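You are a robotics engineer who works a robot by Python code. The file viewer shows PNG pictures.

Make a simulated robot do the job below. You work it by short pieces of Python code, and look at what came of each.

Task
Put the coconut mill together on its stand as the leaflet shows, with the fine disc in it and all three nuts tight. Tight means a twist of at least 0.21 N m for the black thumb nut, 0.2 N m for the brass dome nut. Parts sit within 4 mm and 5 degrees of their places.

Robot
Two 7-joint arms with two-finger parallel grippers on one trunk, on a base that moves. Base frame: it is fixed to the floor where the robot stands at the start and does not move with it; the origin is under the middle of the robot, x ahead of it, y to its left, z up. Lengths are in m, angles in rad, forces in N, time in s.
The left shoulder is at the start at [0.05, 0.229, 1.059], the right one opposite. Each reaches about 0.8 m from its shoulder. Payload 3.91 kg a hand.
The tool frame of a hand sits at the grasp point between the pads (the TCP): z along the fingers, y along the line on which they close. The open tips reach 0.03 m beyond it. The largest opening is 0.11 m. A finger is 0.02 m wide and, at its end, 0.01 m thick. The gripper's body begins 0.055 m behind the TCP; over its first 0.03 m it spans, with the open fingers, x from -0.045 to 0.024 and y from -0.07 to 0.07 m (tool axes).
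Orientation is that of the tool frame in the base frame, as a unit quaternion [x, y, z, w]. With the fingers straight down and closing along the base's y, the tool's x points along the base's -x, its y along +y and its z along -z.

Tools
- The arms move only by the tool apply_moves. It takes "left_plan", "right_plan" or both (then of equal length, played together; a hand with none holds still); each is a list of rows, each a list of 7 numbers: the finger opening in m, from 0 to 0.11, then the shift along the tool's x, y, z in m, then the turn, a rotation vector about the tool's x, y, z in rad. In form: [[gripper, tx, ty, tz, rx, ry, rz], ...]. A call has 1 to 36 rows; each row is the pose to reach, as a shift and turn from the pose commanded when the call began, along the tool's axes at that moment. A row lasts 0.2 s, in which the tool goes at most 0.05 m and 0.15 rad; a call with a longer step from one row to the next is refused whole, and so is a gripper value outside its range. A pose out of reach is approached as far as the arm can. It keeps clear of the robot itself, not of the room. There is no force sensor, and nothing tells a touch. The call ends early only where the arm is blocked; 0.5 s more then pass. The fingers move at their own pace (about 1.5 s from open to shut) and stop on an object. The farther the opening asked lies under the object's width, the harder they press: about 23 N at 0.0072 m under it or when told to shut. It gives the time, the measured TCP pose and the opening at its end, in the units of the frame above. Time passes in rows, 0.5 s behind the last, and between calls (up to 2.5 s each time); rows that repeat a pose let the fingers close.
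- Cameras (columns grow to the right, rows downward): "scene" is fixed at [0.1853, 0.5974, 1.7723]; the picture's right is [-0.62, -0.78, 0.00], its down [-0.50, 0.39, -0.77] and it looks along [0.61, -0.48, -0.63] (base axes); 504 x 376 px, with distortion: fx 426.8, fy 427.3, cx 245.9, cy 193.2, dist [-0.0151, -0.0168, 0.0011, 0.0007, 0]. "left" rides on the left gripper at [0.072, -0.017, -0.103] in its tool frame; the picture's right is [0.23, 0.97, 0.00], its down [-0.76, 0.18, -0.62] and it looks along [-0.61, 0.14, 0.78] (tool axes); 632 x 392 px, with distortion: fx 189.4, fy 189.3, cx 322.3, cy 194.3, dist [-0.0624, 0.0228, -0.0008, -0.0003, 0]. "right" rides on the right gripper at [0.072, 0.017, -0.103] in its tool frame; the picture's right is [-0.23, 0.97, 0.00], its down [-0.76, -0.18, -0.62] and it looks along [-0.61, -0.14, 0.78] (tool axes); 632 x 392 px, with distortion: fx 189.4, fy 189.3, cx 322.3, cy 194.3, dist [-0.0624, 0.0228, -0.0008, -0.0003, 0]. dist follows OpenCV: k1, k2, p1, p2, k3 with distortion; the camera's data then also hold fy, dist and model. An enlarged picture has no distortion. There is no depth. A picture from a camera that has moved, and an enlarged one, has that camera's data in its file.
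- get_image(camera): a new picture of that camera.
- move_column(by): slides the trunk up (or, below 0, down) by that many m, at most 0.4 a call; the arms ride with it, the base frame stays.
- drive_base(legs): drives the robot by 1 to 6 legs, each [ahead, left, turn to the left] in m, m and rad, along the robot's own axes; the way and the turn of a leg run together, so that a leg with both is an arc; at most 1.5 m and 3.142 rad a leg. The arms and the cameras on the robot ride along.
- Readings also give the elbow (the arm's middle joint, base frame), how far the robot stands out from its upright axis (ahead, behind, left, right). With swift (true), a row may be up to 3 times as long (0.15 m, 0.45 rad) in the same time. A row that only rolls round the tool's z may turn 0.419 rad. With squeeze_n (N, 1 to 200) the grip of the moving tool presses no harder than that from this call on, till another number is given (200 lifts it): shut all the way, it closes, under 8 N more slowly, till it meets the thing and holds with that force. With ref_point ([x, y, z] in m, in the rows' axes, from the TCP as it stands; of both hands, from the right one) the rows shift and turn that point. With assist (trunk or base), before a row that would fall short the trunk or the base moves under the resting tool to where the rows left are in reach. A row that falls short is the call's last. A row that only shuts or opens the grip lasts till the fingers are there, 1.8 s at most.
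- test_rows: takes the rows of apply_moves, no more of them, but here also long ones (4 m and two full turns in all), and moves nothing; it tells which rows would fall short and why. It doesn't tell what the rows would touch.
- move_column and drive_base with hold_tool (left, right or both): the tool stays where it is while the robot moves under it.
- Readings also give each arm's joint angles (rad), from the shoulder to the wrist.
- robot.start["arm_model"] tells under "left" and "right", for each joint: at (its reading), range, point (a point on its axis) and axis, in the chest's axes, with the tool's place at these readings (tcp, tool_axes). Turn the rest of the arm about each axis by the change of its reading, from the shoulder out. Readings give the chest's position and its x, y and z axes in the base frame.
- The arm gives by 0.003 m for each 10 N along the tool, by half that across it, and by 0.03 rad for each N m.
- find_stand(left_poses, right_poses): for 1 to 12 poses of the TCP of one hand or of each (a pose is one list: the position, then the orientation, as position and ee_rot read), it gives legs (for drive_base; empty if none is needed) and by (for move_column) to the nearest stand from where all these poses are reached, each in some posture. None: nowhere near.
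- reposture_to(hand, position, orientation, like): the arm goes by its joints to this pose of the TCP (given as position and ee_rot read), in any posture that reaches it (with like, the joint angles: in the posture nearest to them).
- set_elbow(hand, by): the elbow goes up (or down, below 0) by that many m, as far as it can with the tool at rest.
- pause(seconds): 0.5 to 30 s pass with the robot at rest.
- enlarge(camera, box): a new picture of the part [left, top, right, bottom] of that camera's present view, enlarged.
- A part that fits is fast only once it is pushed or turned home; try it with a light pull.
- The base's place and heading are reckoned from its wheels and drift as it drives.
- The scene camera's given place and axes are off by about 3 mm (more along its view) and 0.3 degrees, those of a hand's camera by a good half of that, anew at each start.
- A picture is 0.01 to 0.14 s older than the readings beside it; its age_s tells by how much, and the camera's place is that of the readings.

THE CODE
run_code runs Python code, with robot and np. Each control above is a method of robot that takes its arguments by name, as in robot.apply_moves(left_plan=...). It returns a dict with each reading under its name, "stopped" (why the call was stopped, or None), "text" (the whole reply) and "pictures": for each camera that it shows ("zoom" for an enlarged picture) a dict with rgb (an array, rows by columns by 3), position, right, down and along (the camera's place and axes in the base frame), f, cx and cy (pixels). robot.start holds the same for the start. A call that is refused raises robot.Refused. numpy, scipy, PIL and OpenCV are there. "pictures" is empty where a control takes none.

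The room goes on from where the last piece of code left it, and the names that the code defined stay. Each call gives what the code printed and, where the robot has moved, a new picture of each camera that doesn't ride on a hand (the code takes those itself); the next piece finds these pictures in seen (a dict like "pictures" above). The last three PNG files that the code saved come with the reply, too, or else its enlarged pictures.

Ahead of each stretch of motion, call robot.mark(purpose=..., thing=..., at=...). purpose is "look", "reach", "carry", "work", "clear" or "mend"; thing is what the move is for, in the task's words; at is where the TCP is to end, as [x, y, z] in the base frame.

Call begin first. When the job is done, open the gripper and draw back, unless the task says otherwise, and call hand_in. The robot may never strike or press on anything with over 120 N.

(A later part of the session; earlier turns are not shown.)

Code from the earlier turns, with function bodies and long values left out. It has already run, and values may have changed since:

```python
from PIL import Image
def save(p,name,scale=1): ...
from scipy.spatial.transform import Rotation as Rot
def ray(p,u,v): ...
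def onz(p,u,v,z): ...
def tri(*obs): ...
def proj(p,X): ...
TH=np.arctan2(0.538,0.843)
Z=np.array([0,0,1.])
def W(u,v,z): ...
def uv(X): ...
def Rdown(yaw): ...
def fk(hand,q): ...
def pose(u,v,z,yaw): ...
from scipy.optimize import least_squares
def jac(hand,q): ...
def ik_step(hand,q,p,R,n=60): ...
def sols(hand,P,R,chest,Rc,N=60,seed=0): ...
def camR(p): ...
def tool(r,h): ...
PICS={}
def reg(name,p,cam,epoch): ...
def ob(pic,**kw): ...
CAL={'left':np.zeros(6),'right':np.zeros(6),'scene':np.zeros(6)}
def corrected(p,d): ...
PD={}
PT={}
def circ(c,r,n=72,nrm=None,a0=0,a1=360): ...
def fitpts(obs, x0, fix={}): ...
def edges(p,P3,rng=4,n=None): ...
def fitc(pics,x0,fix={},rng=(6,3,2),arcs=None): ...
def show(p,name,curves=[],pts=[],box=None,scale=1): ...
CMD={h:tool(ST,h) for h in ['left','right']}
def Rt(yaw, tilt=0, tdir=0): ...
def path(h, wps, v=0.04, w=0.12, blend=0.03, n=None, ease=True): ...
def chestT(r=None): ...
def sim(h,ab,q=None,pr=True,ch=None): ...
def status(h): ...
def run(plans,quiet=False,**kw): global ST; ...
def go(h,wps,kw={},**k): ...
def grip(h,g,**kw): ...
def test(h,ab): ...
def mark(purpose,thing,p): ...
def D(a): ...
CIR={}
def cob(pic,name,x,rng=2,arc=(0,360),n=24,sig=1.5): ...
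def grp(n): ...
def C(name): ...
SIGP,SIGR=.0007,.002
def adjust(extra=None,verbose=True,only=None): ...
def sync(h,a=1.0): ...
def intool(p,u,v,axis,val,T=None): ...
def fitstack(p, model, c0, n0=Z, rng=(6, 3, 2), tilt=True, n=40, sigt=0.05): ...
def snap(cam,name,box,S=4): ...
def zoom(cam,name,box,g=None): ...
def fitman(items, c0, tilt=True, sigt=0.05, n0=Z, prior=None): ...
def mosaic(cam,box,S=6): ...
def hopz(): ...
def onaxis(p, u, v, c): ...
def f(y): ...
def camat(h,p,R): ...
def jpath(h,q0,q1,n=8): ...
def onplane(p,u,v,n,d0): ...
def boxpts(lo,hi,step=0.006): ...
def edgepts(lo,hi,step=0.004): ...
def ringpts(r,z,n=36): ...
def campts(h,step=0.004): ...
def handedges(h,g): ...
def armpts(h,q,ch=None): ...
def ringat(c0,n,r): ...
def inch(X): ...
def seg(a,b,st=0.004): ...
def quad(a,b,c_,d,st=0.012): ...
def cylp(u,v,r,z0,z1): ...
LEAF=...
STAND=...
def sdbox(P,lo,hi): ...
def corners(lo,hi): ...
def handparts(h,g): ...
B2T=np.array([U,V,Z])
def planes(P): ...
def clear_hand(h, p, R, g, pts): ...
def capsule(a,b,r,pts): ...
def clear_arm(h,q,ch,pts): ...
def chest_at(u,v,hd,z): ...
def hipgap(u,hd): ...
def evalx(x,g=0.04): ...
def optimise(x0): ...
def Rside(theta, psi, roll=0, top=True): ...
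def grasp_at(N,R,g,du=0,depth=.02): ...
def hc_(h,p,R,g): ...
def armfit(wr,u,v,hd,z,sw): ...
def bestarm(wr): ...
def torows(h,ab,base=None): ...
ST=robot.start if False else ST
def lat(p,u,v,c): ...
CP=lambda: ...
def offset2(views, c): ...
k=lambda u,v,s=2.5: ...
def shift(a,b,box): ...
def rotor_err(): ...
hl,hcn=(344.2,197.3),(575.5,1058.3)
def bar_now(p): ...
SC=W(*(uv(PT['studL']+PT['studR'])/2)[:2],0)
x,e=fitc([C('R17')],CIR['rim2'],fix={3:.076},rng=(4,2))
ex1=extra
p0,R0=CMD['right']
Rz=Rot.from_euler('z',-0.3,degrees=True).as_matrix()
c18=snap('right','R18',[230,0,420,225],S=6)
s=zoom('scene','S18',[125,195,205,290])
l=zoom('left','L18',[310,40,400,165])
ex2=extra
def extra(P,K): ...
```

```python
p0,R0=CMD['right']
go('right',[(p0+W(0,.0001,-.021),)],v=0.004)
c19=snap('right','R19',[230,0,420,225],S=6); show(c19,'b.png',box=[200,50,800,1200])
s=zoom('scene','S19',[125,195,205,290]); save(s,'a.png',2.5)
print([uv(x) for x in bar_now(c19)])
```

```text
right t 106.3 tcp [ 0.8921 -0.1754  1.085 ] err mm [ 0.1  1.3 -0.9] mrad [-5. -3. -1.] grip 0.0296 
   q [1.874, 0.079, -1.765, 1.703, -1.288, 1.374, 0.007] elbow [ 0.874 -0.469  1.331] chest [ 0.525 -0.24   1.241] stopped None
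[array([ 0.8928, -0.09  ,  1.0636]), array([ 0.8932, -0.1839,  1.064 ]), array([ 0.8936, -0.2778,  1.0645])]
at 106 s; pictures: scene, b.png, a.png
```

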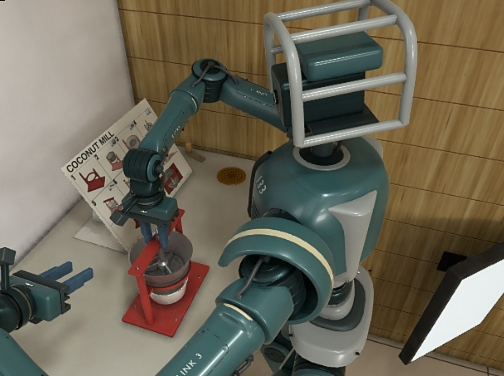

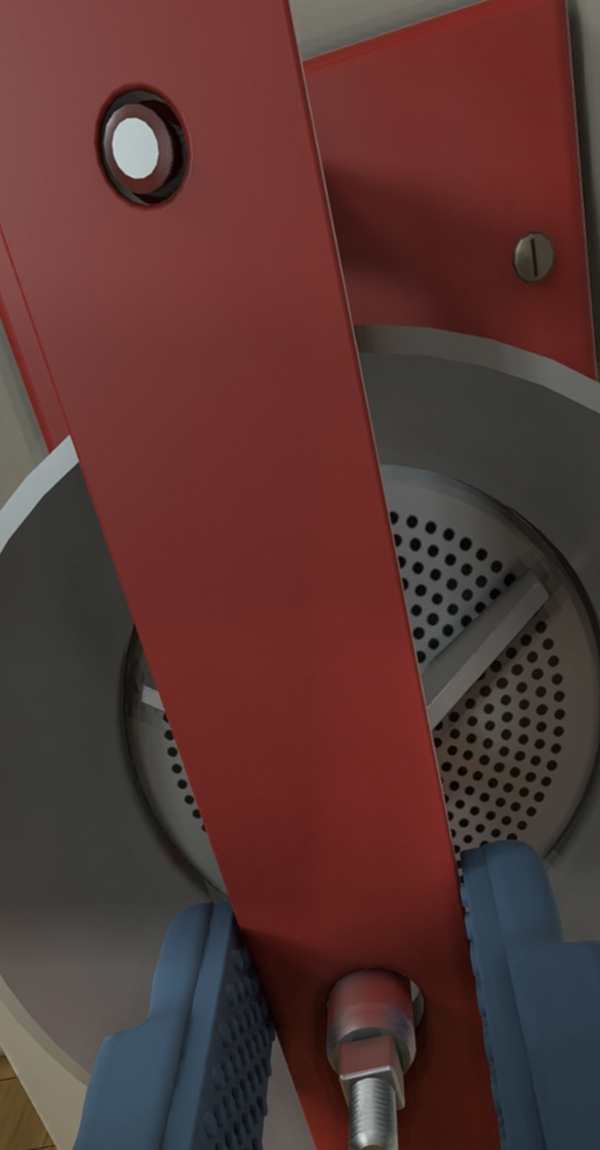

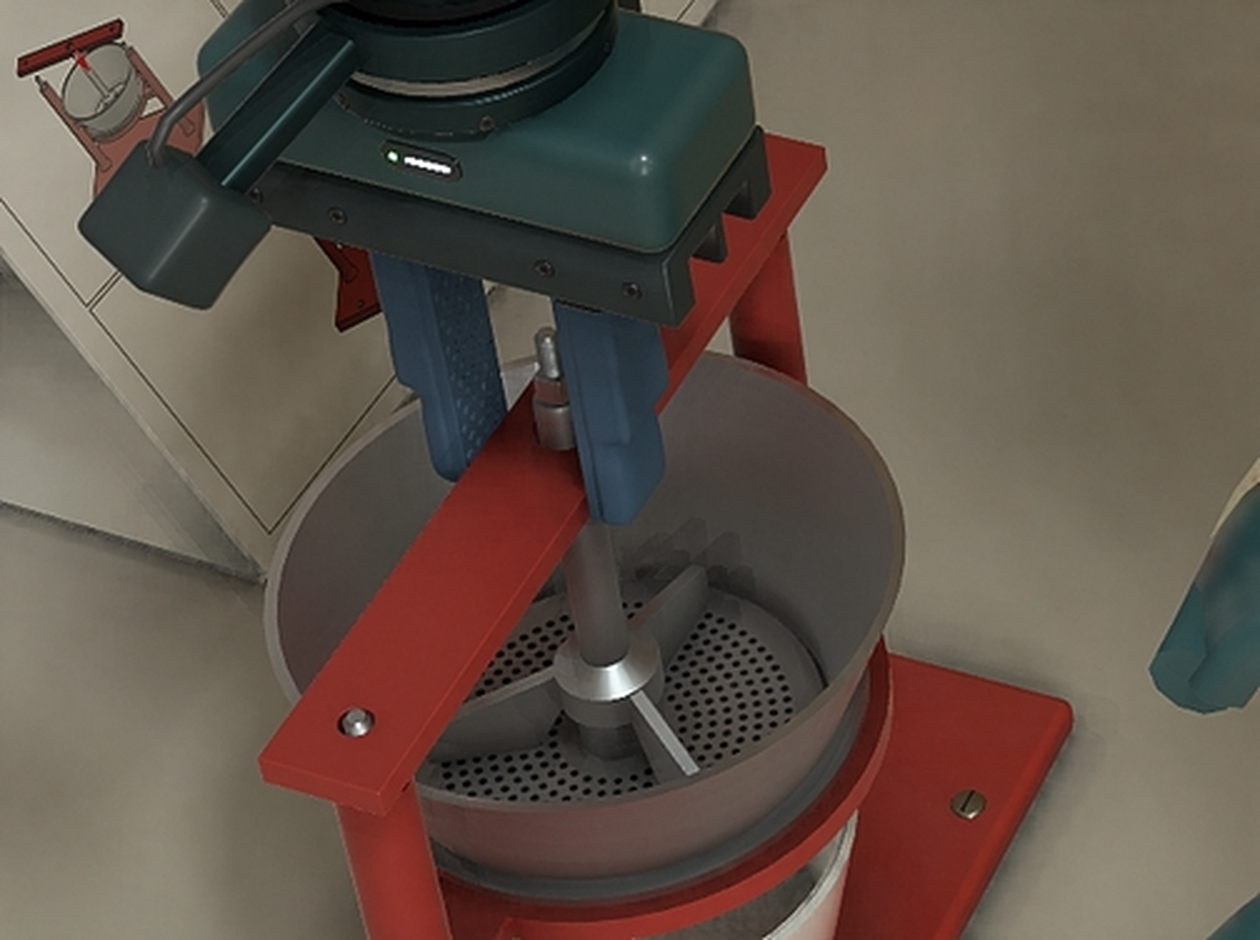

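```python
p0,R0=CMD['right']
go('right',[(p0+W(0,0,-.0125),)],v=0.005)
s=zoom('scene','S20',[125,195,205,290]); save(s,'a.png',2.5)
s=zoom('scene','Sk',[178,135,212,168]); save(s,'b.png',2.5)
show(C('R1'),'c.png',box=[700,780,860,980],scale=5)
```

```text
right t 107.3 tcp [ 0.8917 -0.1771  1.0747] err mm [-0.4 -0.4  1.3] mrad [-4. -2.  2.] grip 0.0296 
   q [1.857, 0.075, -1.78, 1.709, -1.307, 1.356, 0.012] elbow [ 0.876 -0.467  1.324] chest [ 0.525 -0.24   1.241] stopped None
at 107 s; pictures: scene, a.png, b.png, c.png
```

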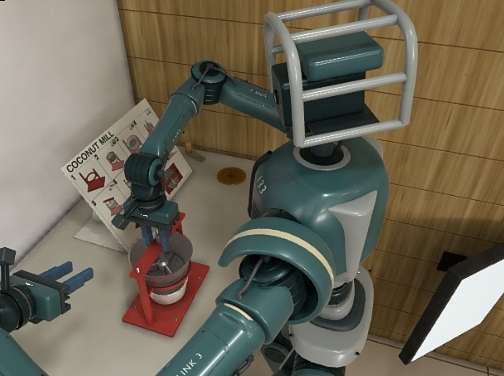

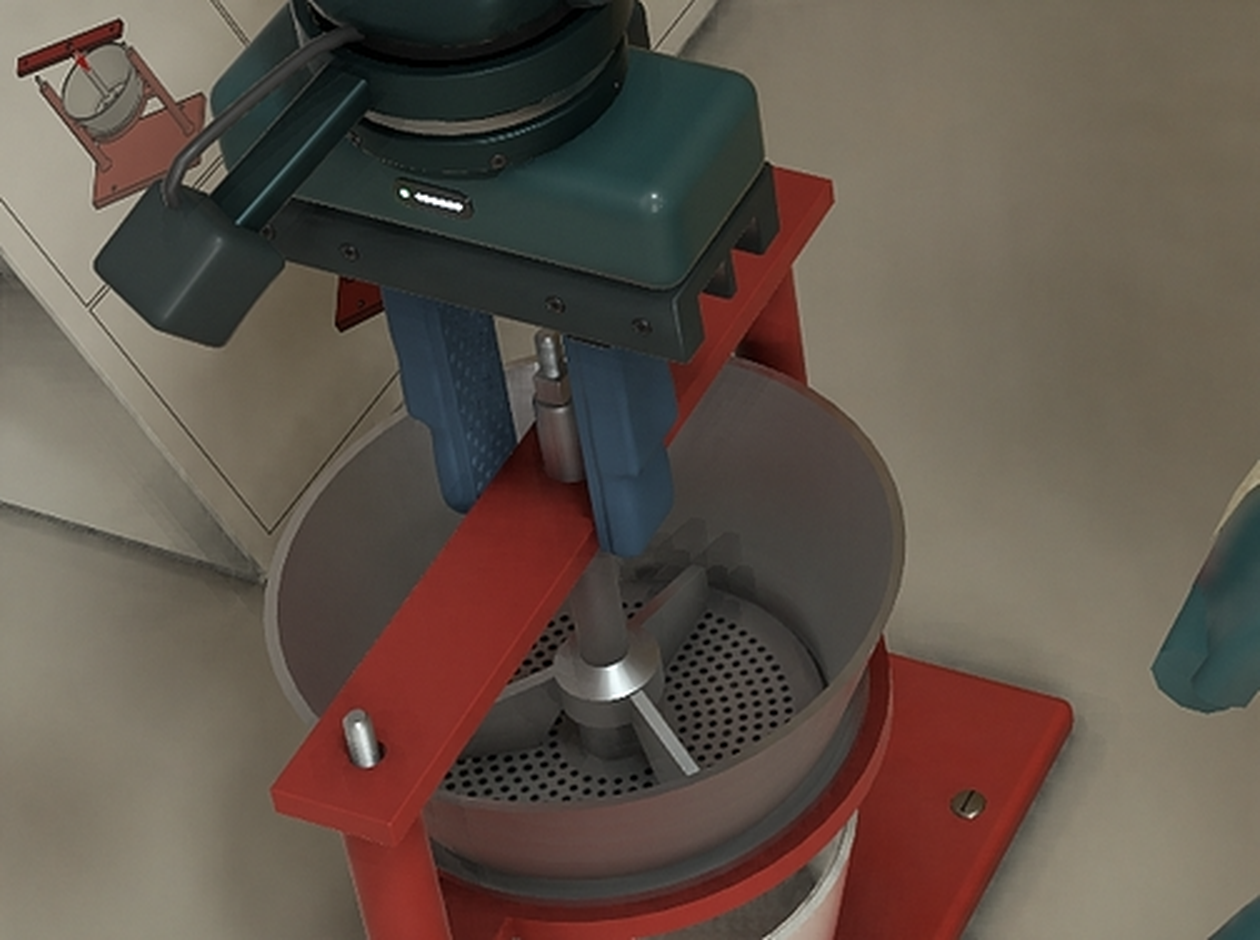

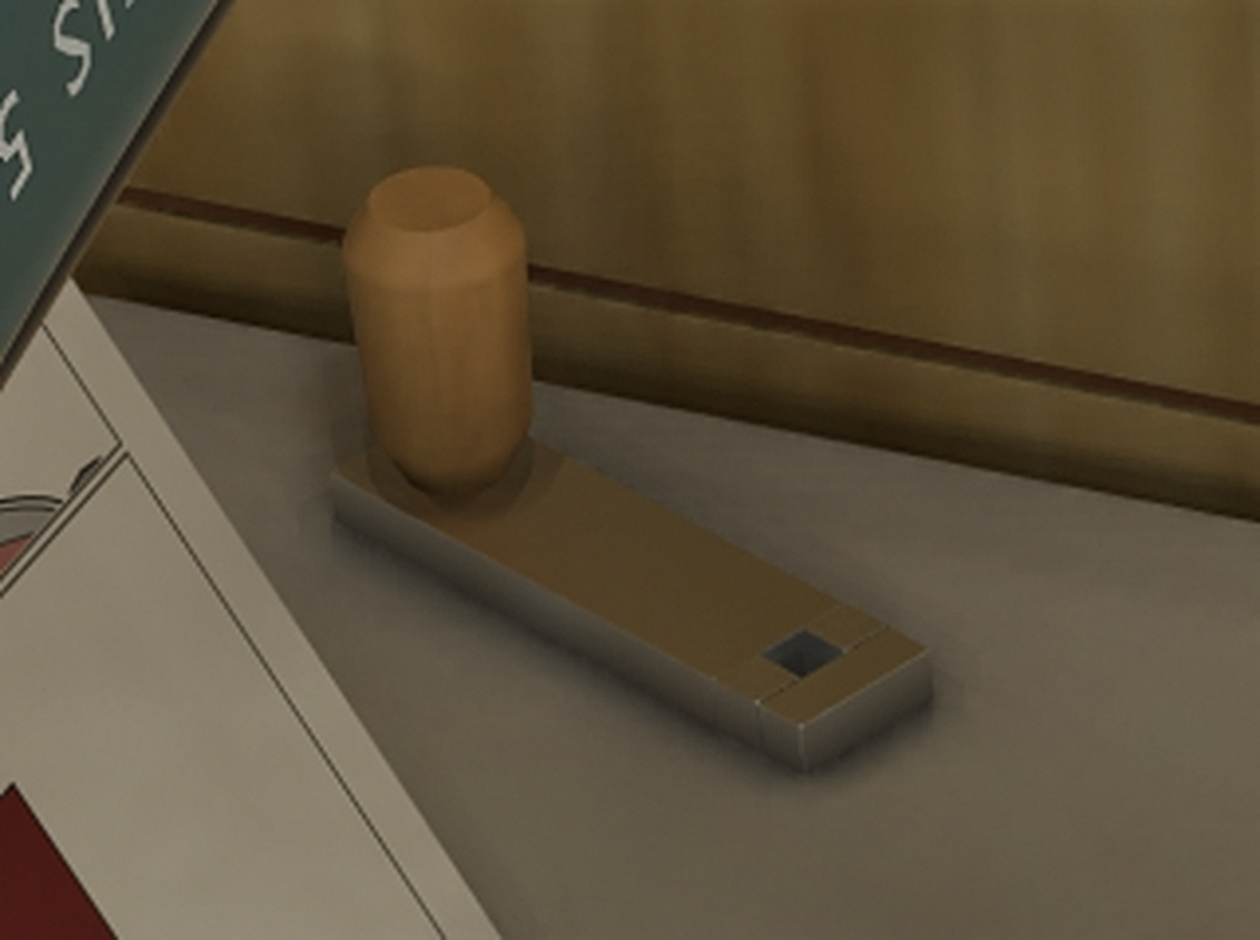

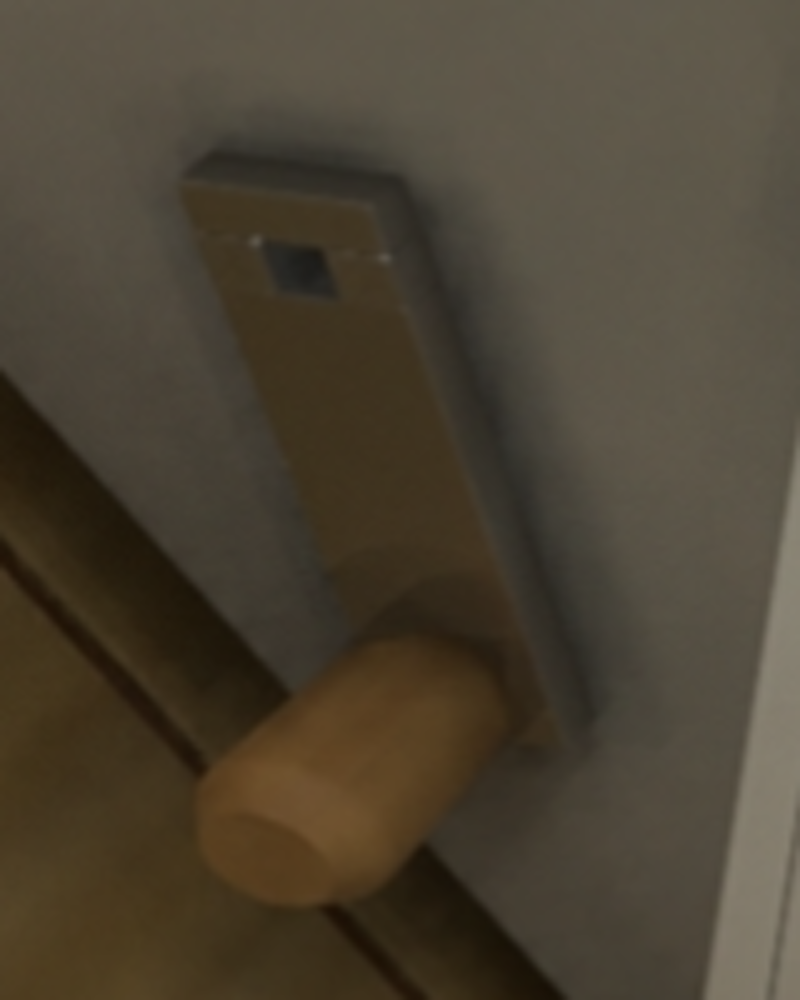

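```python
k5=lambda u,v:(700+(u+.5)/5-.5,780+(v+.5)/5-.5)
ob('Sk',crh=k(803,653)+(1,),knob=k(430,199)+(1,),cr1=k(802,727)+(1,),cr2=k(927,650)+(1,),cr3=k(334,472)+(1.5,))
ob('R1',knob=k5(266,860)+(1,),cr1=k5(372,205)+(1,),cr2=k5(183,182)+(1,),cr3=k5(566,752)+(1.5,))
adjust(extra,only=['crh','knob','cr1','cr2','cr3'])
kn=uv(PT['knob']); ch_=uv(PT['crh']); print('len',np.linalg.norm((kn-ch_)[:2]),'angle',np.degrees(np.arctan2(*(kn-ch_)[1::-1])),np.degrees(np.arctan2(*uv(PT['cr3']-PT['cr1'])[1::-1])),'width',np.linalg.norm(PT['cr1']-PT['cr2']))
sk=C('Sk'); print('knob r',onaxis(sk,*k(345,255),kn),onaxis(sk,*k(526,245),kn),'thick',onaxis(sk,*k(803,768),uv(PT['cr1'])),'hole',[uv(onz(sk,*k(u,v),ch_[2])) for u,v in [(762,656),(807,630),(844,651),(800,677)]])
zb=C('L2b'); print('nutB',uv(onz(zb,436/2,472/2,.8738)))
CRANK=np.vstack([cylp(kn[0],kn[1],.0105,.868,kn[2]),seg(uv(PT['cr1']),uv(PT['cr3'])),seg(uv(PT['cr2']),uv(PT['cr3']+PT['cr2']-PT['cr1']))])
BARP=quad([.877,-.074,1.053],[.877,-.292,1.053],[.907,-.292,1.053],[.907,-.074,1.053])
OB=np.vstack([LEAF,STAND,cylp(.892,-.183,.006,1.0,1.095),BARP,CRANK,cylp(.92,-.715,.009,.87,.877)])
NB=np.array([1.221,-.783,.868])
def Rfwd(theta,az,top=True): return Rside(theta,az+90,0,top)
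for th_ in (38,45,52):
    for az in (-8,-14,-20):
        R=Rfwd(th_,az); p=grasp_at(NB,R,.042); cl=hc_('right',p,R,.042); wr=p-R[:,2]*.19
        print(th_,az,'%.3f'%cl[0],cl[1],wr.round(3),[round(np.linalg.norm(wr-[.577,-.469,z]),3) for z in (1.24,1.18,1.12)])
```

```text
rms 0.53 cost 63.8
  big ('R1', 'sNL', 1801, 39, 1.2) [-2.4996  4.0966]
  big ('R3', 'bl1', 1283, 845, 2) [-0.1838  3.0998]
left [-0.7 -0.6  0.2 -0.2  0.9  0.2]
right [-0.9 -2.1 -1.9 -1.5  0.9 -1.1]
scene [ 7.7  8.2  0.1  3.1 -6.6 -4.7]
 pd R17 [-0.1  0.9 -0.3 -0.9  0.2  0.3]
 pd R18 [-0.3 -0.7 -0.1  0.6 -0.1  0. ]
 pd R2 [ 0.3 -1.   0.3  0.8  0.8  0.9]
 pd R3 [ 0.2  0.5  1.  -2.5 -0.1  0.6]
 pd R7 [ 0.2 -0.   0.   0.3  0.9 -0.6]
 pd R9 [ 0.2  0.3 -1.1 -0.9 -0.2 -0.9]
cr1 [ 1.0554 -0.7558  0.8677]
cr2 [ 1.0472 -0.7773  0.8678]
cr3 [ 1.1404 -0.7929  0.8651]
crh [ 1.0606 -0.7687  0.8697]
knob [ 1.1242 -0.7974  0.9087]
len 0.06975237219515737 angle -24.360934226571565 -23.580693417770256 width 0.022936957080366634
knob r (np.float64(0.9012426861861621), array(0.0118)) (np.float64(0.9003910720405642), array(-0.0118)) thick (np.float64(0.8613738451547593), array(0.0002)) hole [array([ 1.0656, -0.7664,  0.8697]), array([ 1.0625, -0.7738,  0.8697]), array([ 1.056 , -0.771 ,  0.8697]), array([ 1.059 , -0.7636,  0.8697])]
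nutB [ 1.22   -0.7836  0.8738]
38 -8 0.001 bump [ 1.093 -0.765  1.041] [np.float64(0.627), np.float64(0.611), np.float64(0.6)]
38 -14 0.004 bump [ 1.096 -0.752  1.041] [np.float64(0.623), np.float64(0.607), np.float64(0.596)]
38 -20 0.012 bump [ 1.1   -0.739  1.041] [np.float64(0.621), np.float64(0.604), np.float64(0.593)]
45 -8 -0.006 bump [ 1.074 -0.762  1.024] [np.float64(0.616), np.float64(0.598), np.float64(0.585)]
45 -14 0.002 bump [ 1.077 -0.747  1.024] [np.float64(0.612), np.float64(0.593), np.float64(0.58)]
45 -20 0.006 body [ 1.081 -0.732  1.024] [np.float64(0.609), np.float64(0.59), np.float64(0.577)]
52 -8 -0.008 bump [ 1.057 -0.76   1.004] [np.float64(0.609), np.float64(0.588), np.float64(0.573)]
52 -14 -0.001 body [ 1.06  -0.743  1.004] [np.float64(0.604), np.float64(0.583), np.float64(0.568)]
52 -20 -0.004 body [ 1.065 -0.726  1.004] [np.float64(0.6), np.float64(0.579), np.float64(0.564)]
at 107 s; pictures: none, as the robot has not moved
```

```python
NB=np.array([1.220,-.7836,.868]); res=[]
def Rtt(yaw,tilt,td): return B2T@Rt(yaw,tilt,td)
for yaw in range(-150,46,15):
    for tilt,td in [(0,0),(6,-90),(12,-90),(12,-60),(20,-90),(20,-60),(20,-30),(30,-60),(30,-40),(30,-25),(30,-90)]:
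        R=Rtt(yaw,tilt,td)
        if abs(R[2,1])>0.11: continue
        p=grasp_at(NB,R,.042); cl=hc_('right',p,R,.042)
        if cl[0]<0.004: continue
        best=max((min(hc_('right',p+d*s,R,.042)[0] for s in (.03,.06,.1,.15,.2)),nm) for nm,d in [('up',Z),('tool',-R[:,2]),('diag',np.array([-.7,0,.7])),('back',np.array([-.87,.05,.5]))])
        res.append((round(min(cl[0],best[0]),3),round(cl[0],3),cl[1],best[1],yaw,tilt,td,(p-R[:,2]*.19).round(3)))
res.sort(key=lambda x:-x[0])
for r_ in res[:16]: print(r_)
print([r_ for r_ in res if r_[5]==0][:4])
```

```text
(np.float64(0.017), np.float64(0.017), 'bump-wall', 'tool', -120, 6, -90, array([ 1.22 , -0.762,  1.082]))
(np.float64(0.017), np.float64(0.019), 'bump-wall', 'up', -105, 6, -90, array([ 1.22 , -0.762,  1.082]))
(np.float64(0.014), np.float64(0.014), 'body-wall', 'diag', -15, 20, -30, array([ 1.158, -0.748,  1.074]))
(np.float64(0.013), np.float64(0.013), 'body-wall', 'back', 0, 6, -90, array([ 1.22 , -0.762,  1.083]))
(np.float64(0.012), np.float64(0.012), 'body-wall', 'back', -135, 6, -90, array([ 1.22 , -0.762,  1.083]))
(np.float64(0.012), np.float64(0.016), 'flange', 'up', -120, 12, -90, array([ 1.22 , -0.74 ,  1.081]))
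(np.float64(0.012), np.float64(0.016), 'flange', 'up', -105, 12, -90, array([ 1.22, -0.74,  1.08]))
(np.float64(0.012), np.float64(0.012), 'body-wall', 'back', 45, 6, -90, array([ 1.22 , -0.762,  1.083]))
(np.float64(0.01), np.float64(0.01), 'bump-wall', 'up', -105, 0, 0, array([ 1.22 , -0.784,  1.081]))
(np.float64(0.01), np.float64(0.015), 'bump-wall', 'up', -90, 0, 0, array([ 1.22 , -0.784,  1.081]))
(np.float64(0.009), np.float64(0.009), 'bump-wall', 'back', -120, 0, 0, array([ 1.22 , -0.784,  1.081]))
(np.float64(0.009), np.float64(0.018), 'body-wall', 'diag', -15, 30, -25, array([ 1.125, -0.739,  1.059]))
(np.float64(0.008), np.float64(0.008), 'body-wall', 'back', -150, 6, -90, array([ 1.22 , -0.762,  1.083]))
(np.float64(0.008), np.float64(0.008), 'cam', 'back', -30, 6, -90, array([ 1.22 , -0.762,  1.083]))
(np.float64(0.008), np.float64(0.008), 'body-wall', 'back', -15, 6, -90, array([ 1.22 , -0.762,  1.083]))
(np.float64(0.008), np.float64(0.008), 'body-wall', 'back', 15, 6, -90, array([ 1.22 , -0.762,  1.083]))
[(np.float64(0.01), np.float64(0.01), 'bump-wall', 'up', -105, 0, 0, array([ 1.22 , -0.784,  1.081])), (np.float64(0.01), np.float64(0.015), 'bump-wall', 'up', -90, 0, 0, array([ 1.22 , -0.784,  1.081])), (np.float64(0.009), np.float64(0.009), 'bump-wall', 'back', -120, 0, 0, array([ 1.22 , -0.784,  1.081])), (np.float64(0.004), np.float64(0.004), 'body-wall', 'back', 0, 0, 0, array([ 1.22 , -0.784,  1.081]))]
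at 107 s; pictures: none, as the robot has not moved
```

```python
p0,R0=CMD['right']
mark('clear','bar',p0+Z*0.09)
run({'right':[(p0+Z*0.001,R0,0.042)]+[(p,R,0.042) for p,R,g in path('right',[(p0+Z*0.09,None,0.042)],v=0.035)]})
s=zoom('scene','S21',[125,195,205,290]); save(s,'a.png',2)
# frames: map = FIX applied to what the robot reports
FIX=[np.eye(3),np.zeros(3)]
def fixp(X): return FIX[0]@np.array(X,float)+FIX[1]
def tool(r,h): return fixp(r[h+'_position']),FIX[0]@Rot.from_quat(r[h+'_ee_rot']).as_matrix()
def chestT(r=None):
    r=r or ST; u,s,vt=np.linalg.svd(np.array(r['chest axes']).T); return fixp(r['chest position']),FIX[0]@u@vt
def fixpic(p):
    q=dict(p); q['position']=fixp(p['position'])
    for a in ('right','down','along'): q[a]=FIX[0]@np.array(p[a])
    return q
def reg(name,p,cam,epoch=1):
    PICS[name]=dict(p) if cam=='scene' else fixpic(p); PICS[name]['cam']=cam; PD.pop(name,None)
def mark(purpose,thing,p): robot.mark(purpose=purpose,thing=thing,at=[round(float(x),4) for x in FIX[0].T@(p-FIX[1])])
def basenow():
    x,y,a=ST['robot x, y, heading']; return fixp([x,y,0]),a+np.arctan2(FIX[0][1,0],FIX[0][0,0])
def legs_to(goals):
    p,a=basenow(); out=[]
    for u,v,hd in goals:
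        q=W(u,v,0); th=TH+np.radians(hd)-a; d=(Rot.from_euler('z',-a).as_matrix()@(q-p))[:2]
        Vm=np.eye(2) if abs(th)<1e-4 else np.array([[np.sin(th)/th,-(1-np.cos(th))/th],[(1-np.cos(th))/th,np.sin(th)/th]])
        out.append([float(x) for x in np.linalg.solve(Vm,d)]+[float(th)]); p,a=q,a+th
    return out
def drive(goals,**kw):
    global ST
    r=robot.drive_base(legs=legs_to(goals),**kw); ST=r
    for h in ('left','right'): sync(h,1.0)
    p,a=basenow(); print('base',uv(p),np.degrees(a-TH).round(1),r['stopped']); status('left'); status('right')
print(uv(basenow()[0]),np.degrees(basenow()[1]-TH),legs_to([(.58,-.345,25)]))
mark('reach','black thumb nut in the corner',W(1.22,-.784,.891))
drive([(.58,-.345,25)])
c22=snap('right','R22',[60,0,560,225],S=4); save(c22,'b.png')
```

```text
right t 109.0 tcp [ 0.893  -0.1772  1.1638] err mm [ 1.  -0.4  0.4] mrad [-4. -2.  2.] grip 0.0419 
   q [1.979, 0.093, -1.644, 1.642, -1.169, 1.515, -0.038] elbow [ 0.864 -0.473  1.363] chest [ 0.525 -0.24   1.241] stopped None
[ 0.5251 -0.2415  0.    ] 0.5137713838343326 [[0.030907944105188816, -0.11389300581476412, 0.42736531074814565]]
base [ 0.5667 -0.3234  0.    ] 21.1 stopped in leg 1: the robot was blocked (the scanner: something stands in the base's way); the commanded pose is now the measured one
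left t 114.6 tcp [0.8699 0.0775 1.1485] err mm [0. 0. 0.] mrad [-0. -0.  0.] grip 0.0396 
   q [1.309, 1.278, -1.311, 1.621, 2.672, -1.356, 1.761] elbow [0.524 0.215 1.217] chest [ 0.566 -0.325  1.24 ] stopped stopped in leg 1: the robot was blocked (the scanner: something stands in the base's way); the commanded pose is now the measured one
right t 114.6 tcp [ 0.889  -0.136   1.1617] err mm [0. 0. 0.] mrad [0. 0. 0.] grip 0.0419 
   q [1.977, 0.093, -1.646, 1.642, -1.171, 1.515, -0.04] elbow [ 0.968 -0.428  1.363] chest [ 0.566 -0.325  1.24 ] stopped stopped in leg 1: the robot was blocked (the scanner: something stands in the base's way); the commanded pose is now the measured one
at 115 s; pictures: scene, a.png, b.png
```

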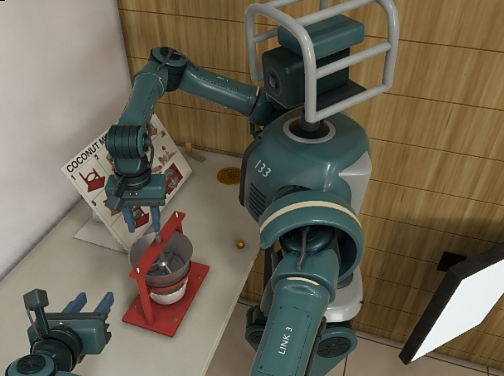

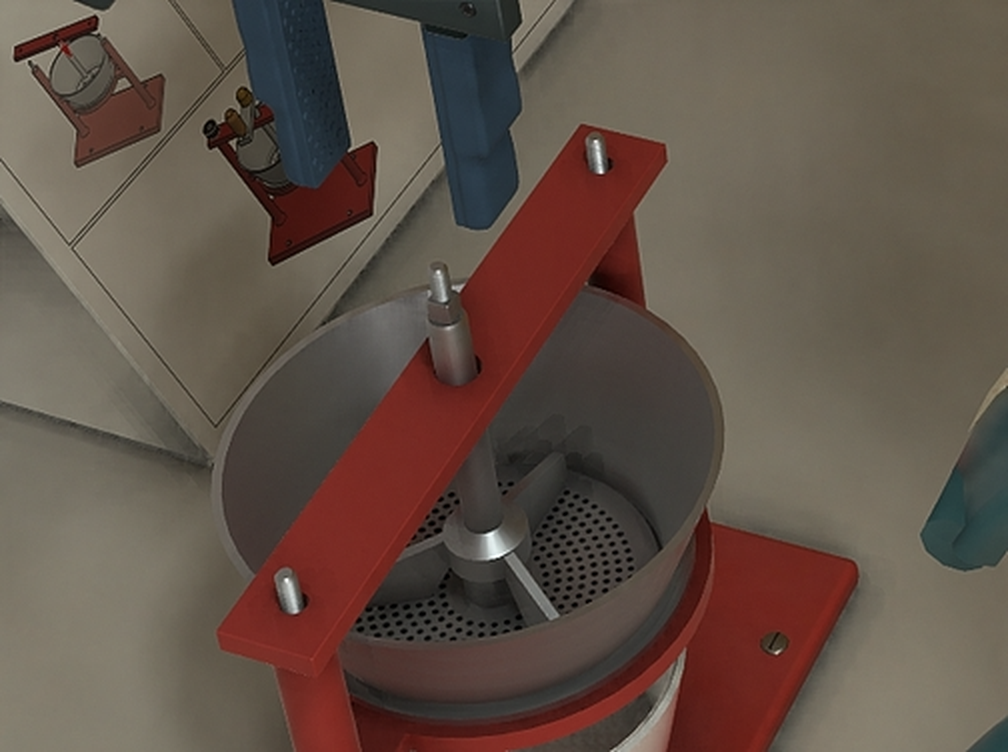

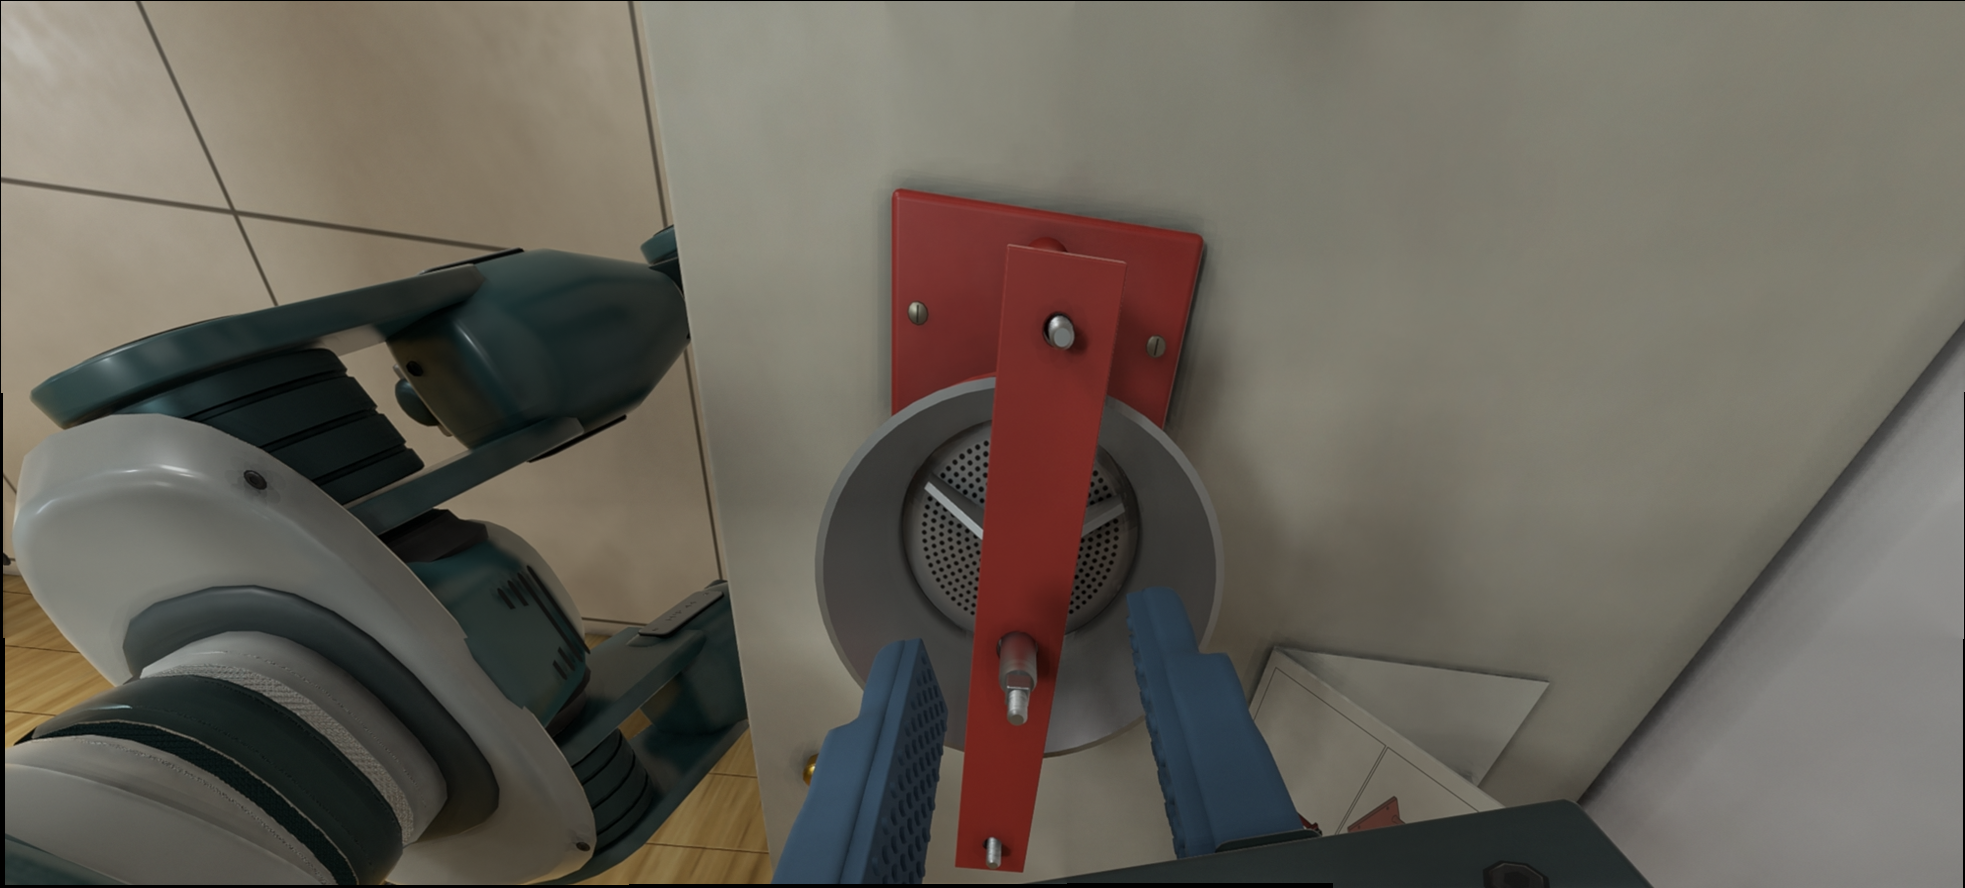

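```python
def refix(obs,apply=True):
    # obs: (picname, point name or xyz, (u,v), sigma); planar correction of the reported frame
    names=sorted({grp(o[0]) for o in obs}); piv=SC
    def moved(p,x):
        Rz=Rot.from_euler('z',x[2]).as_matrix(); q=dict(p); q['position']=Rz@(p['position']-piv)+piv+[x[0],x[1],0]
        for a in ('right','down','along'): q[a]=Rz@np.array(p[a])
        return q
    def f(x):
        res=[]
        for n,X,m,sg in obs:
            i=names.index(grp(n)); p=corrected(moved(PICS[n],x),CAL[PICS[n]['cam']]+x[3+6*i:9+6*i]); res+=list((proj(p,PT[X] if isinstance(X,str) else X)[0]-m)/sg)
        return np.r_[res,x[3:]/np.tile([SIGP]*3+[SIGR]*3,len(names))]
    s=least_squares(f,np.zeros(3+6*len(names)),x_scale=1e-3,loss='soft_l1',f_scale=2); x=s.x
    print('shift mm',(uv([x[0],x[1],0])*1000).round(1),'turn deg',np.degrees(x[2]).round(2),'res',s.fun[:2*len(obs)].round(1))
    if apply:
        Rz=Rot.from_euler('z',x[2]).as_matrix(); T=lambda X:Rz@(X-piv)+piv+[x[0],x[1],0]
        FIX[1]=T(FIX[1]); FIX[0]=Rz@FIX[0]
        for h in CMD: CMD[h]=(T(CMD[h][0]),Rz@CMD[h][1])
        for n in {o[0] for o in obs}: PICS[n]=moved(PICS[n],x)
        for i,n in enumerate(names): PD[n]=x[3+6*i:9+6*i]
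def status(h):
    p,R=tool(ST,h); dp=uv(p-CMD[h][0])*1000; dr=uv(Rot.from_matrix(R@CMD[h][1].T).as_rotvec())*1000
    print(h,'t',ST['time_s'],'tcp',uv(p),'err mm',dp.round(1),'mrad',dr.round(0),'grip',ST[h+'_gripper_width'],'\n   q',ST[h+'_joint angles'],'elbow',uv(fixp(ST[h+'_elbow'])).round(3),'chest',uv(chestT()[0]).round(3),'stopped',ST['stopped'])
refix([('R22','studL',(1062,338),1),('R22','studR',(993,863),1.5),('R22','sNL',(918,313),1),('R22','sFL',(1156,346),1),('R22','footL',(1549,682),2),('R22','lfBL',(1274,648),3)])
status('right')
def clearpath(h,ab,ch=None,q=None,pr=True,skip=('t1-table','t2-table','f1-table','f2-table')):
    o=sim(h,ab,q,pr=False,ch=ch); out=[]
    for x,a in zip(o,ab):
        p,R,ca=clear_arm(h,x[0],ch or chestT(),OB); ca.update(clear_hand(h,B2T@a[0],B2T@a[1],a[2],OB)); ca={k_:v for k_,v in ca.items() if k_ not in skip}; k_=min(ca,key=ca.get); out.append('%s %.0f%s'%(k_,ca[k_]*1000,' !%.0f'%(x[3]*1000) if x[3]>.001 else ''))
    if pr: print('; '.join(out),'\n  q',o[-1][0].round(2),'el',o[-1][1].round(3))
    return o
c,Rc=chestT()
for dz,yaw,tilt,td in [(0,-108,8,-45),(-.06,-108,5,-90),(-.1,-100,0,0),(0,-108,10,-35)]:
    R=Rt(yaw,tilt,td); p=W(*grasp_at(NB,B2T@R,.042))
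    ab=path('right',[(W(1.0,-.55,1.15),Rt(-90,tilt,td),.042),(p+W(-.06,.004,.16),R),(p+W(-.012,.002,.09),R),(p,R)])
    print(dz,yaw,tilt,td); clearpath('right',ab[8:],ch=(c+Z*dz,Rc))
```

```text
shift mm [ 1.3 -1.8  0. ] turn deg -0.22 res [ 0.3 -0.   0.1  2.  -0.8 -0.5  0.2  0.1 -0.3 -0.5  0.4  0.2]
right t 114.6 tcp [ 0.8906 -0.1378  1.1617] err mm [-0. -0.  0.] mrad [0. 0. 0.] grip 0.0419 
   q [1.977, 0.093, -1.646, 1.642, -1.171, 1.515, -0.04] elbow [ 0.968 -0.43   1.363] chest [ 0.567 -0.326  1.24 ] stopped stopped in leg 1: the robot was blocked (the scanner: something stands in the base's way); the commanded pose is now the measured one
0 -108 8 -45
elbow 58; elbow 32; elbow 11; elbow -2; elbow -9; elbow -13; elbow -15; elbow -15; elbow -13; elbow -8; elbow -1; cam -7; cam 8; bump-wall 19; bump-wall 18; bump-wall 18 
  q [ 1.45  1.12 -2.09  0.77 -1.23  1.   -1.28] el [ 0.93  -0.723  1.211]
-0.06 -108 5 -90
elbow 67; elbow 43; elbow 24; elbow 11; elbow 3; elbow -2; elbow -4; elbow -4; elbow -1; elbow 4; elbow 7; cam -1; stalk 14; bump-wall 18; bump-wall 17; bump-wall 17 
  q [ 1.52  1.11 -1.98  0.7  -1.32  1.26 -1.32] el [ 0.935 -0.719  1.165]
-0.1 -100 0 0
elbow 66; elbow 43; elbow 23; elbow 10; elbow 3; elbow -1; elbow -2; elbow -2; elbow 1; elbow 4; elbow 4; cam -2; wrist 12; wrist 12; wrist 11; wrist 11 
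  q [ 1.72  1.11 -2.22  0.67 -1.11  1.31 -1.55] el [ 0.934 -0.72   1.15 ]
0 -108 10 -35
elbow 57; elbow 30; elbow 9; elbow -4; elbow -11; elbow -16; elbow -17; elbow -18; elbow -16; elbow -12; elbow -5; cam -3; cam 1; bump-wall 19; bump-wall 18; bump-wall 18 
  q [ 1.49  1.16 -2.13  0.85 -1.26  0.94 -1.24] el [ 0.923 -0.732  1.218]
at 115 s; pictures: none, as the robot has not moved
```

```python
def worst_elbow(h,ab,ch=None):
    c,Rc=ch or chestT(); s=uv(c+Rc@np.array([.05,.229 if h=='left' else -.229,0])); out=[]
    for p,R,g in ab:
        w=uv(p-R[:,2]*.19); d=w-s; L=np.linalg.norm(d); e=d/L; t=(L*L+.311**2-.301**2)/(2*L); r=np.sqrt(max(.311**2-t*t,0))
        out.append((round(L,3),round(s[1]+e[1]*t-r*np.sqrt(1-e[1]**2),3)))
    return out
R=Rt(-108,6,-80); pB=W(*grasp_at(NB,B2T@R,.042)); print(uv(pB))
for dz in (0,-.05):
    ab=path('right',[(W(1.13,-.45,1.19),Rt(-90,3,-80),.042),(W(1.19,-.66,1.19),R),(pB+W(-.012,.006,.25),R),(pB+W(0,.002,.13),R),(pB,R)],blend=0.025)
    ch=(c+Z*dz,Rc); print(dz,[(float(a),float(b)) for a,b in worst_elbow('right',ab,ch)][8:]); clearpath('right',ab,ch=ch)
print(test('right',ab))
```

```text
[ 1.2196 -0.7815  0.8933]
0 [(0.433, -0.655), (0.447, -0.668), (0.46, -0.681), (0.468, -0.696), (0.475, -0.711), (0.486, -0.722), (0.499, -0.73), (0.515, -0.735), (0.528, -0.74), (0.541, -0.745), (0.555, -0.747), (0.565, -0.747), (0.567, -0.747), (0.569, -0.745), (0.573, -0.741), (0.577, -0.736), (0.584, -0.728), (0.591, -0.716), (0.595, -0.71)]
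t2 41; t2 40; t2 49; t2 76; t2 99; t2 118; t1 145; t1 123; t1 104; t1 85; t1 69; t1 58; t1 50; t1 43; t1 39; t1 38; t1 31; t1 28; elbow 40; bump-wall 27; bump-wall 22; bump-wall 21; stalk 17; bump-wall 19; bump-wall 19; bump-wall 18; bump-wall 18 
  q [ 1.34  1.04 -1.94  0.6  -1.26  1.13 -1.36] el [ 0.943 -0.704  1.193]
-0.05 [(0.451, -0.647), (0.465, -0.659), (0.478, -0.671), (0.485, -0.686), (0.492, -0.7), (0.503, -0.711), (0.515, -0.718), (0.53, -0.723), (0.543, -0.728), (0.554, -0.733), (0.566, -0.735), (0.575, -0.736), (0.573, -0.74), (0.572, -0.742), (0.572, -0.742), (0.573, -0.741), (0.576, -0.738), (0.581, -0.731), (0.584, -0.728)]
t2 41; t2 40; t2 49; t2 76; t2 99; t2 118; t1 145; t1 123; t1 104; t1 85; t1 69; t1 58; t1 50; t1 43; t1 39; t1 38; t1 31; t1 28; elbow 48; bump-wall 27; bump-wall 22; bump-wall 21; stalk 17; bump-wall 19; bump-wall 19; bump-wall 18; bump-wall 18 
  q [ 1.48  1.13 -1.92  0.74 -1.38  1.23 -1.29] el [ 0.931 -0.723  1.169]
every row is in reach
at 115 s; pictures: scene
```

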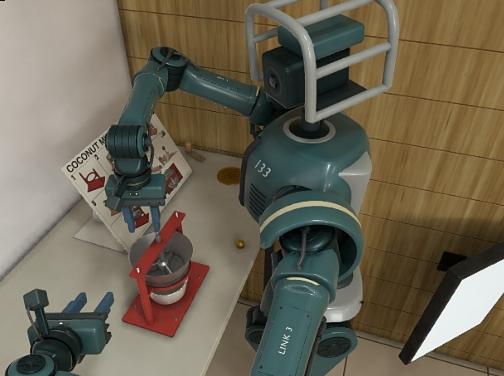

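```python
ab=path('right',[(W(1.13,-.45,1.19),Rt(-90,3,-80),.042),(W(1.19,-.66,1.19),R),(pB+W(-.012,.006,.25),R),(pB+W(0,.004,.18),R)],blend=0.025)
mark('reach','black thumb nut in the corner',pB)
run({'right':ab})
c23=snap('right','R23',[150,0,480,225],S=5); save(c23,'b.png')
print(proj(c23,np.array([W(*NB),PT['crh'],PT['knob']])))
```

```text
right t 119.6 tcp [ 1.2193 -0.7787  1.0715] err mm [-0.3 -1.1 -1.8] mrad [-4.  3.  1.] grip 0.0419 
   q [1.848, 1.19, -1.965, 0.848, -1.51, 1.524, -1.255] elbow [ 0.915 -0.737  1.265] chest [ 0.567 -0.327  1.237] stopped None
[[826.4771 503.1856]
 [427.9135 721.0508]
 [604.6613 750.7268]]
at 120 s; pictures: scene, b.png
```

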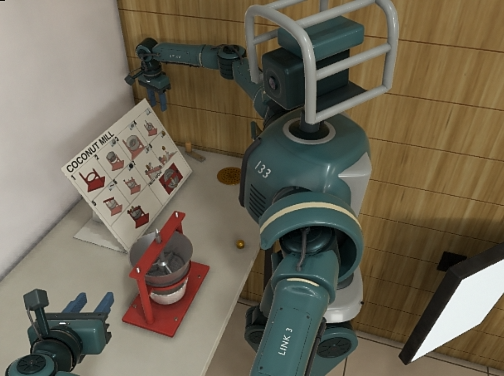

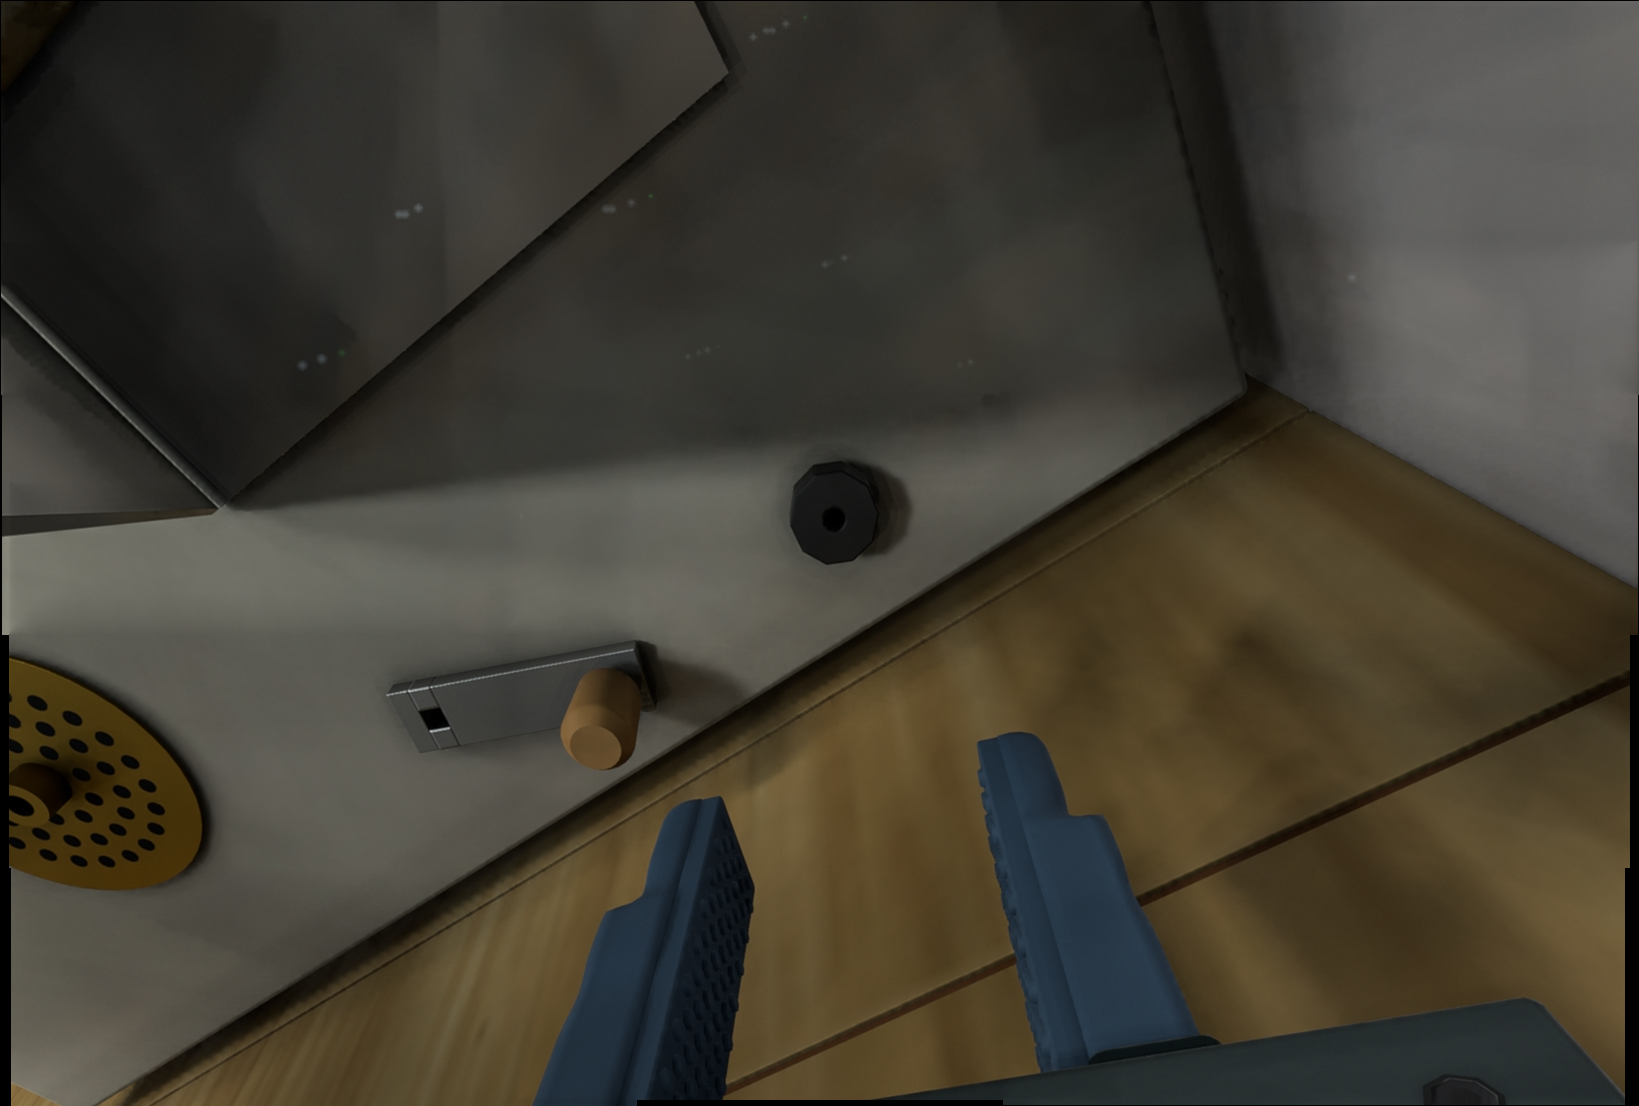

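```python
z=zoom('right','R23n',[300,85,350,125],'R23'); im=np.asarray(z['rgb']).astype(float); Image.fromarray((255*(im/255)**0.55).astype(np.uint8)).resize((1264,784),Image.LANCZOS).save('a.png')
p=robot.get_image(camera='right')['pictures']['right']; save(p,'right.png',2)
s=zoom('scene','tmp',[105,30,205,150]); save(s,'c.png',2.5)
print('nut',uv(onz(c23,833,519,.8738)),'crh',uv(onz(c23,434,719,.8665)),'knob',uv(onz(c23,595,746,.908)),'footR',uv(onz(c23,731,72,.862)),'tc',uv(onz(c23,1246,392,.859)),'groove',uv(onz(c23,1310,409,.8655)),uv(onz(c23,1630,677,1.027)),uv(onz(c23,725,1089,1.028)))
```

```text
nut [ 1.22   -0.787   0.8738] crh [ 1.0609 -0.77    0.8665] knob [ 1.1224 -0.7947  0.908 ] footR [ 1.2517 -0.69    0.862 ] tc [ 1.3456 -0.8279  0.859 ] groove [ 1.3598 -0.8404  0.8655] [ 1.3467 -0.8425  1.027 ] [ 1.1448 -0.8418  1.028 ]
at 120 s; pictures: a.png, right.png, c.png
```

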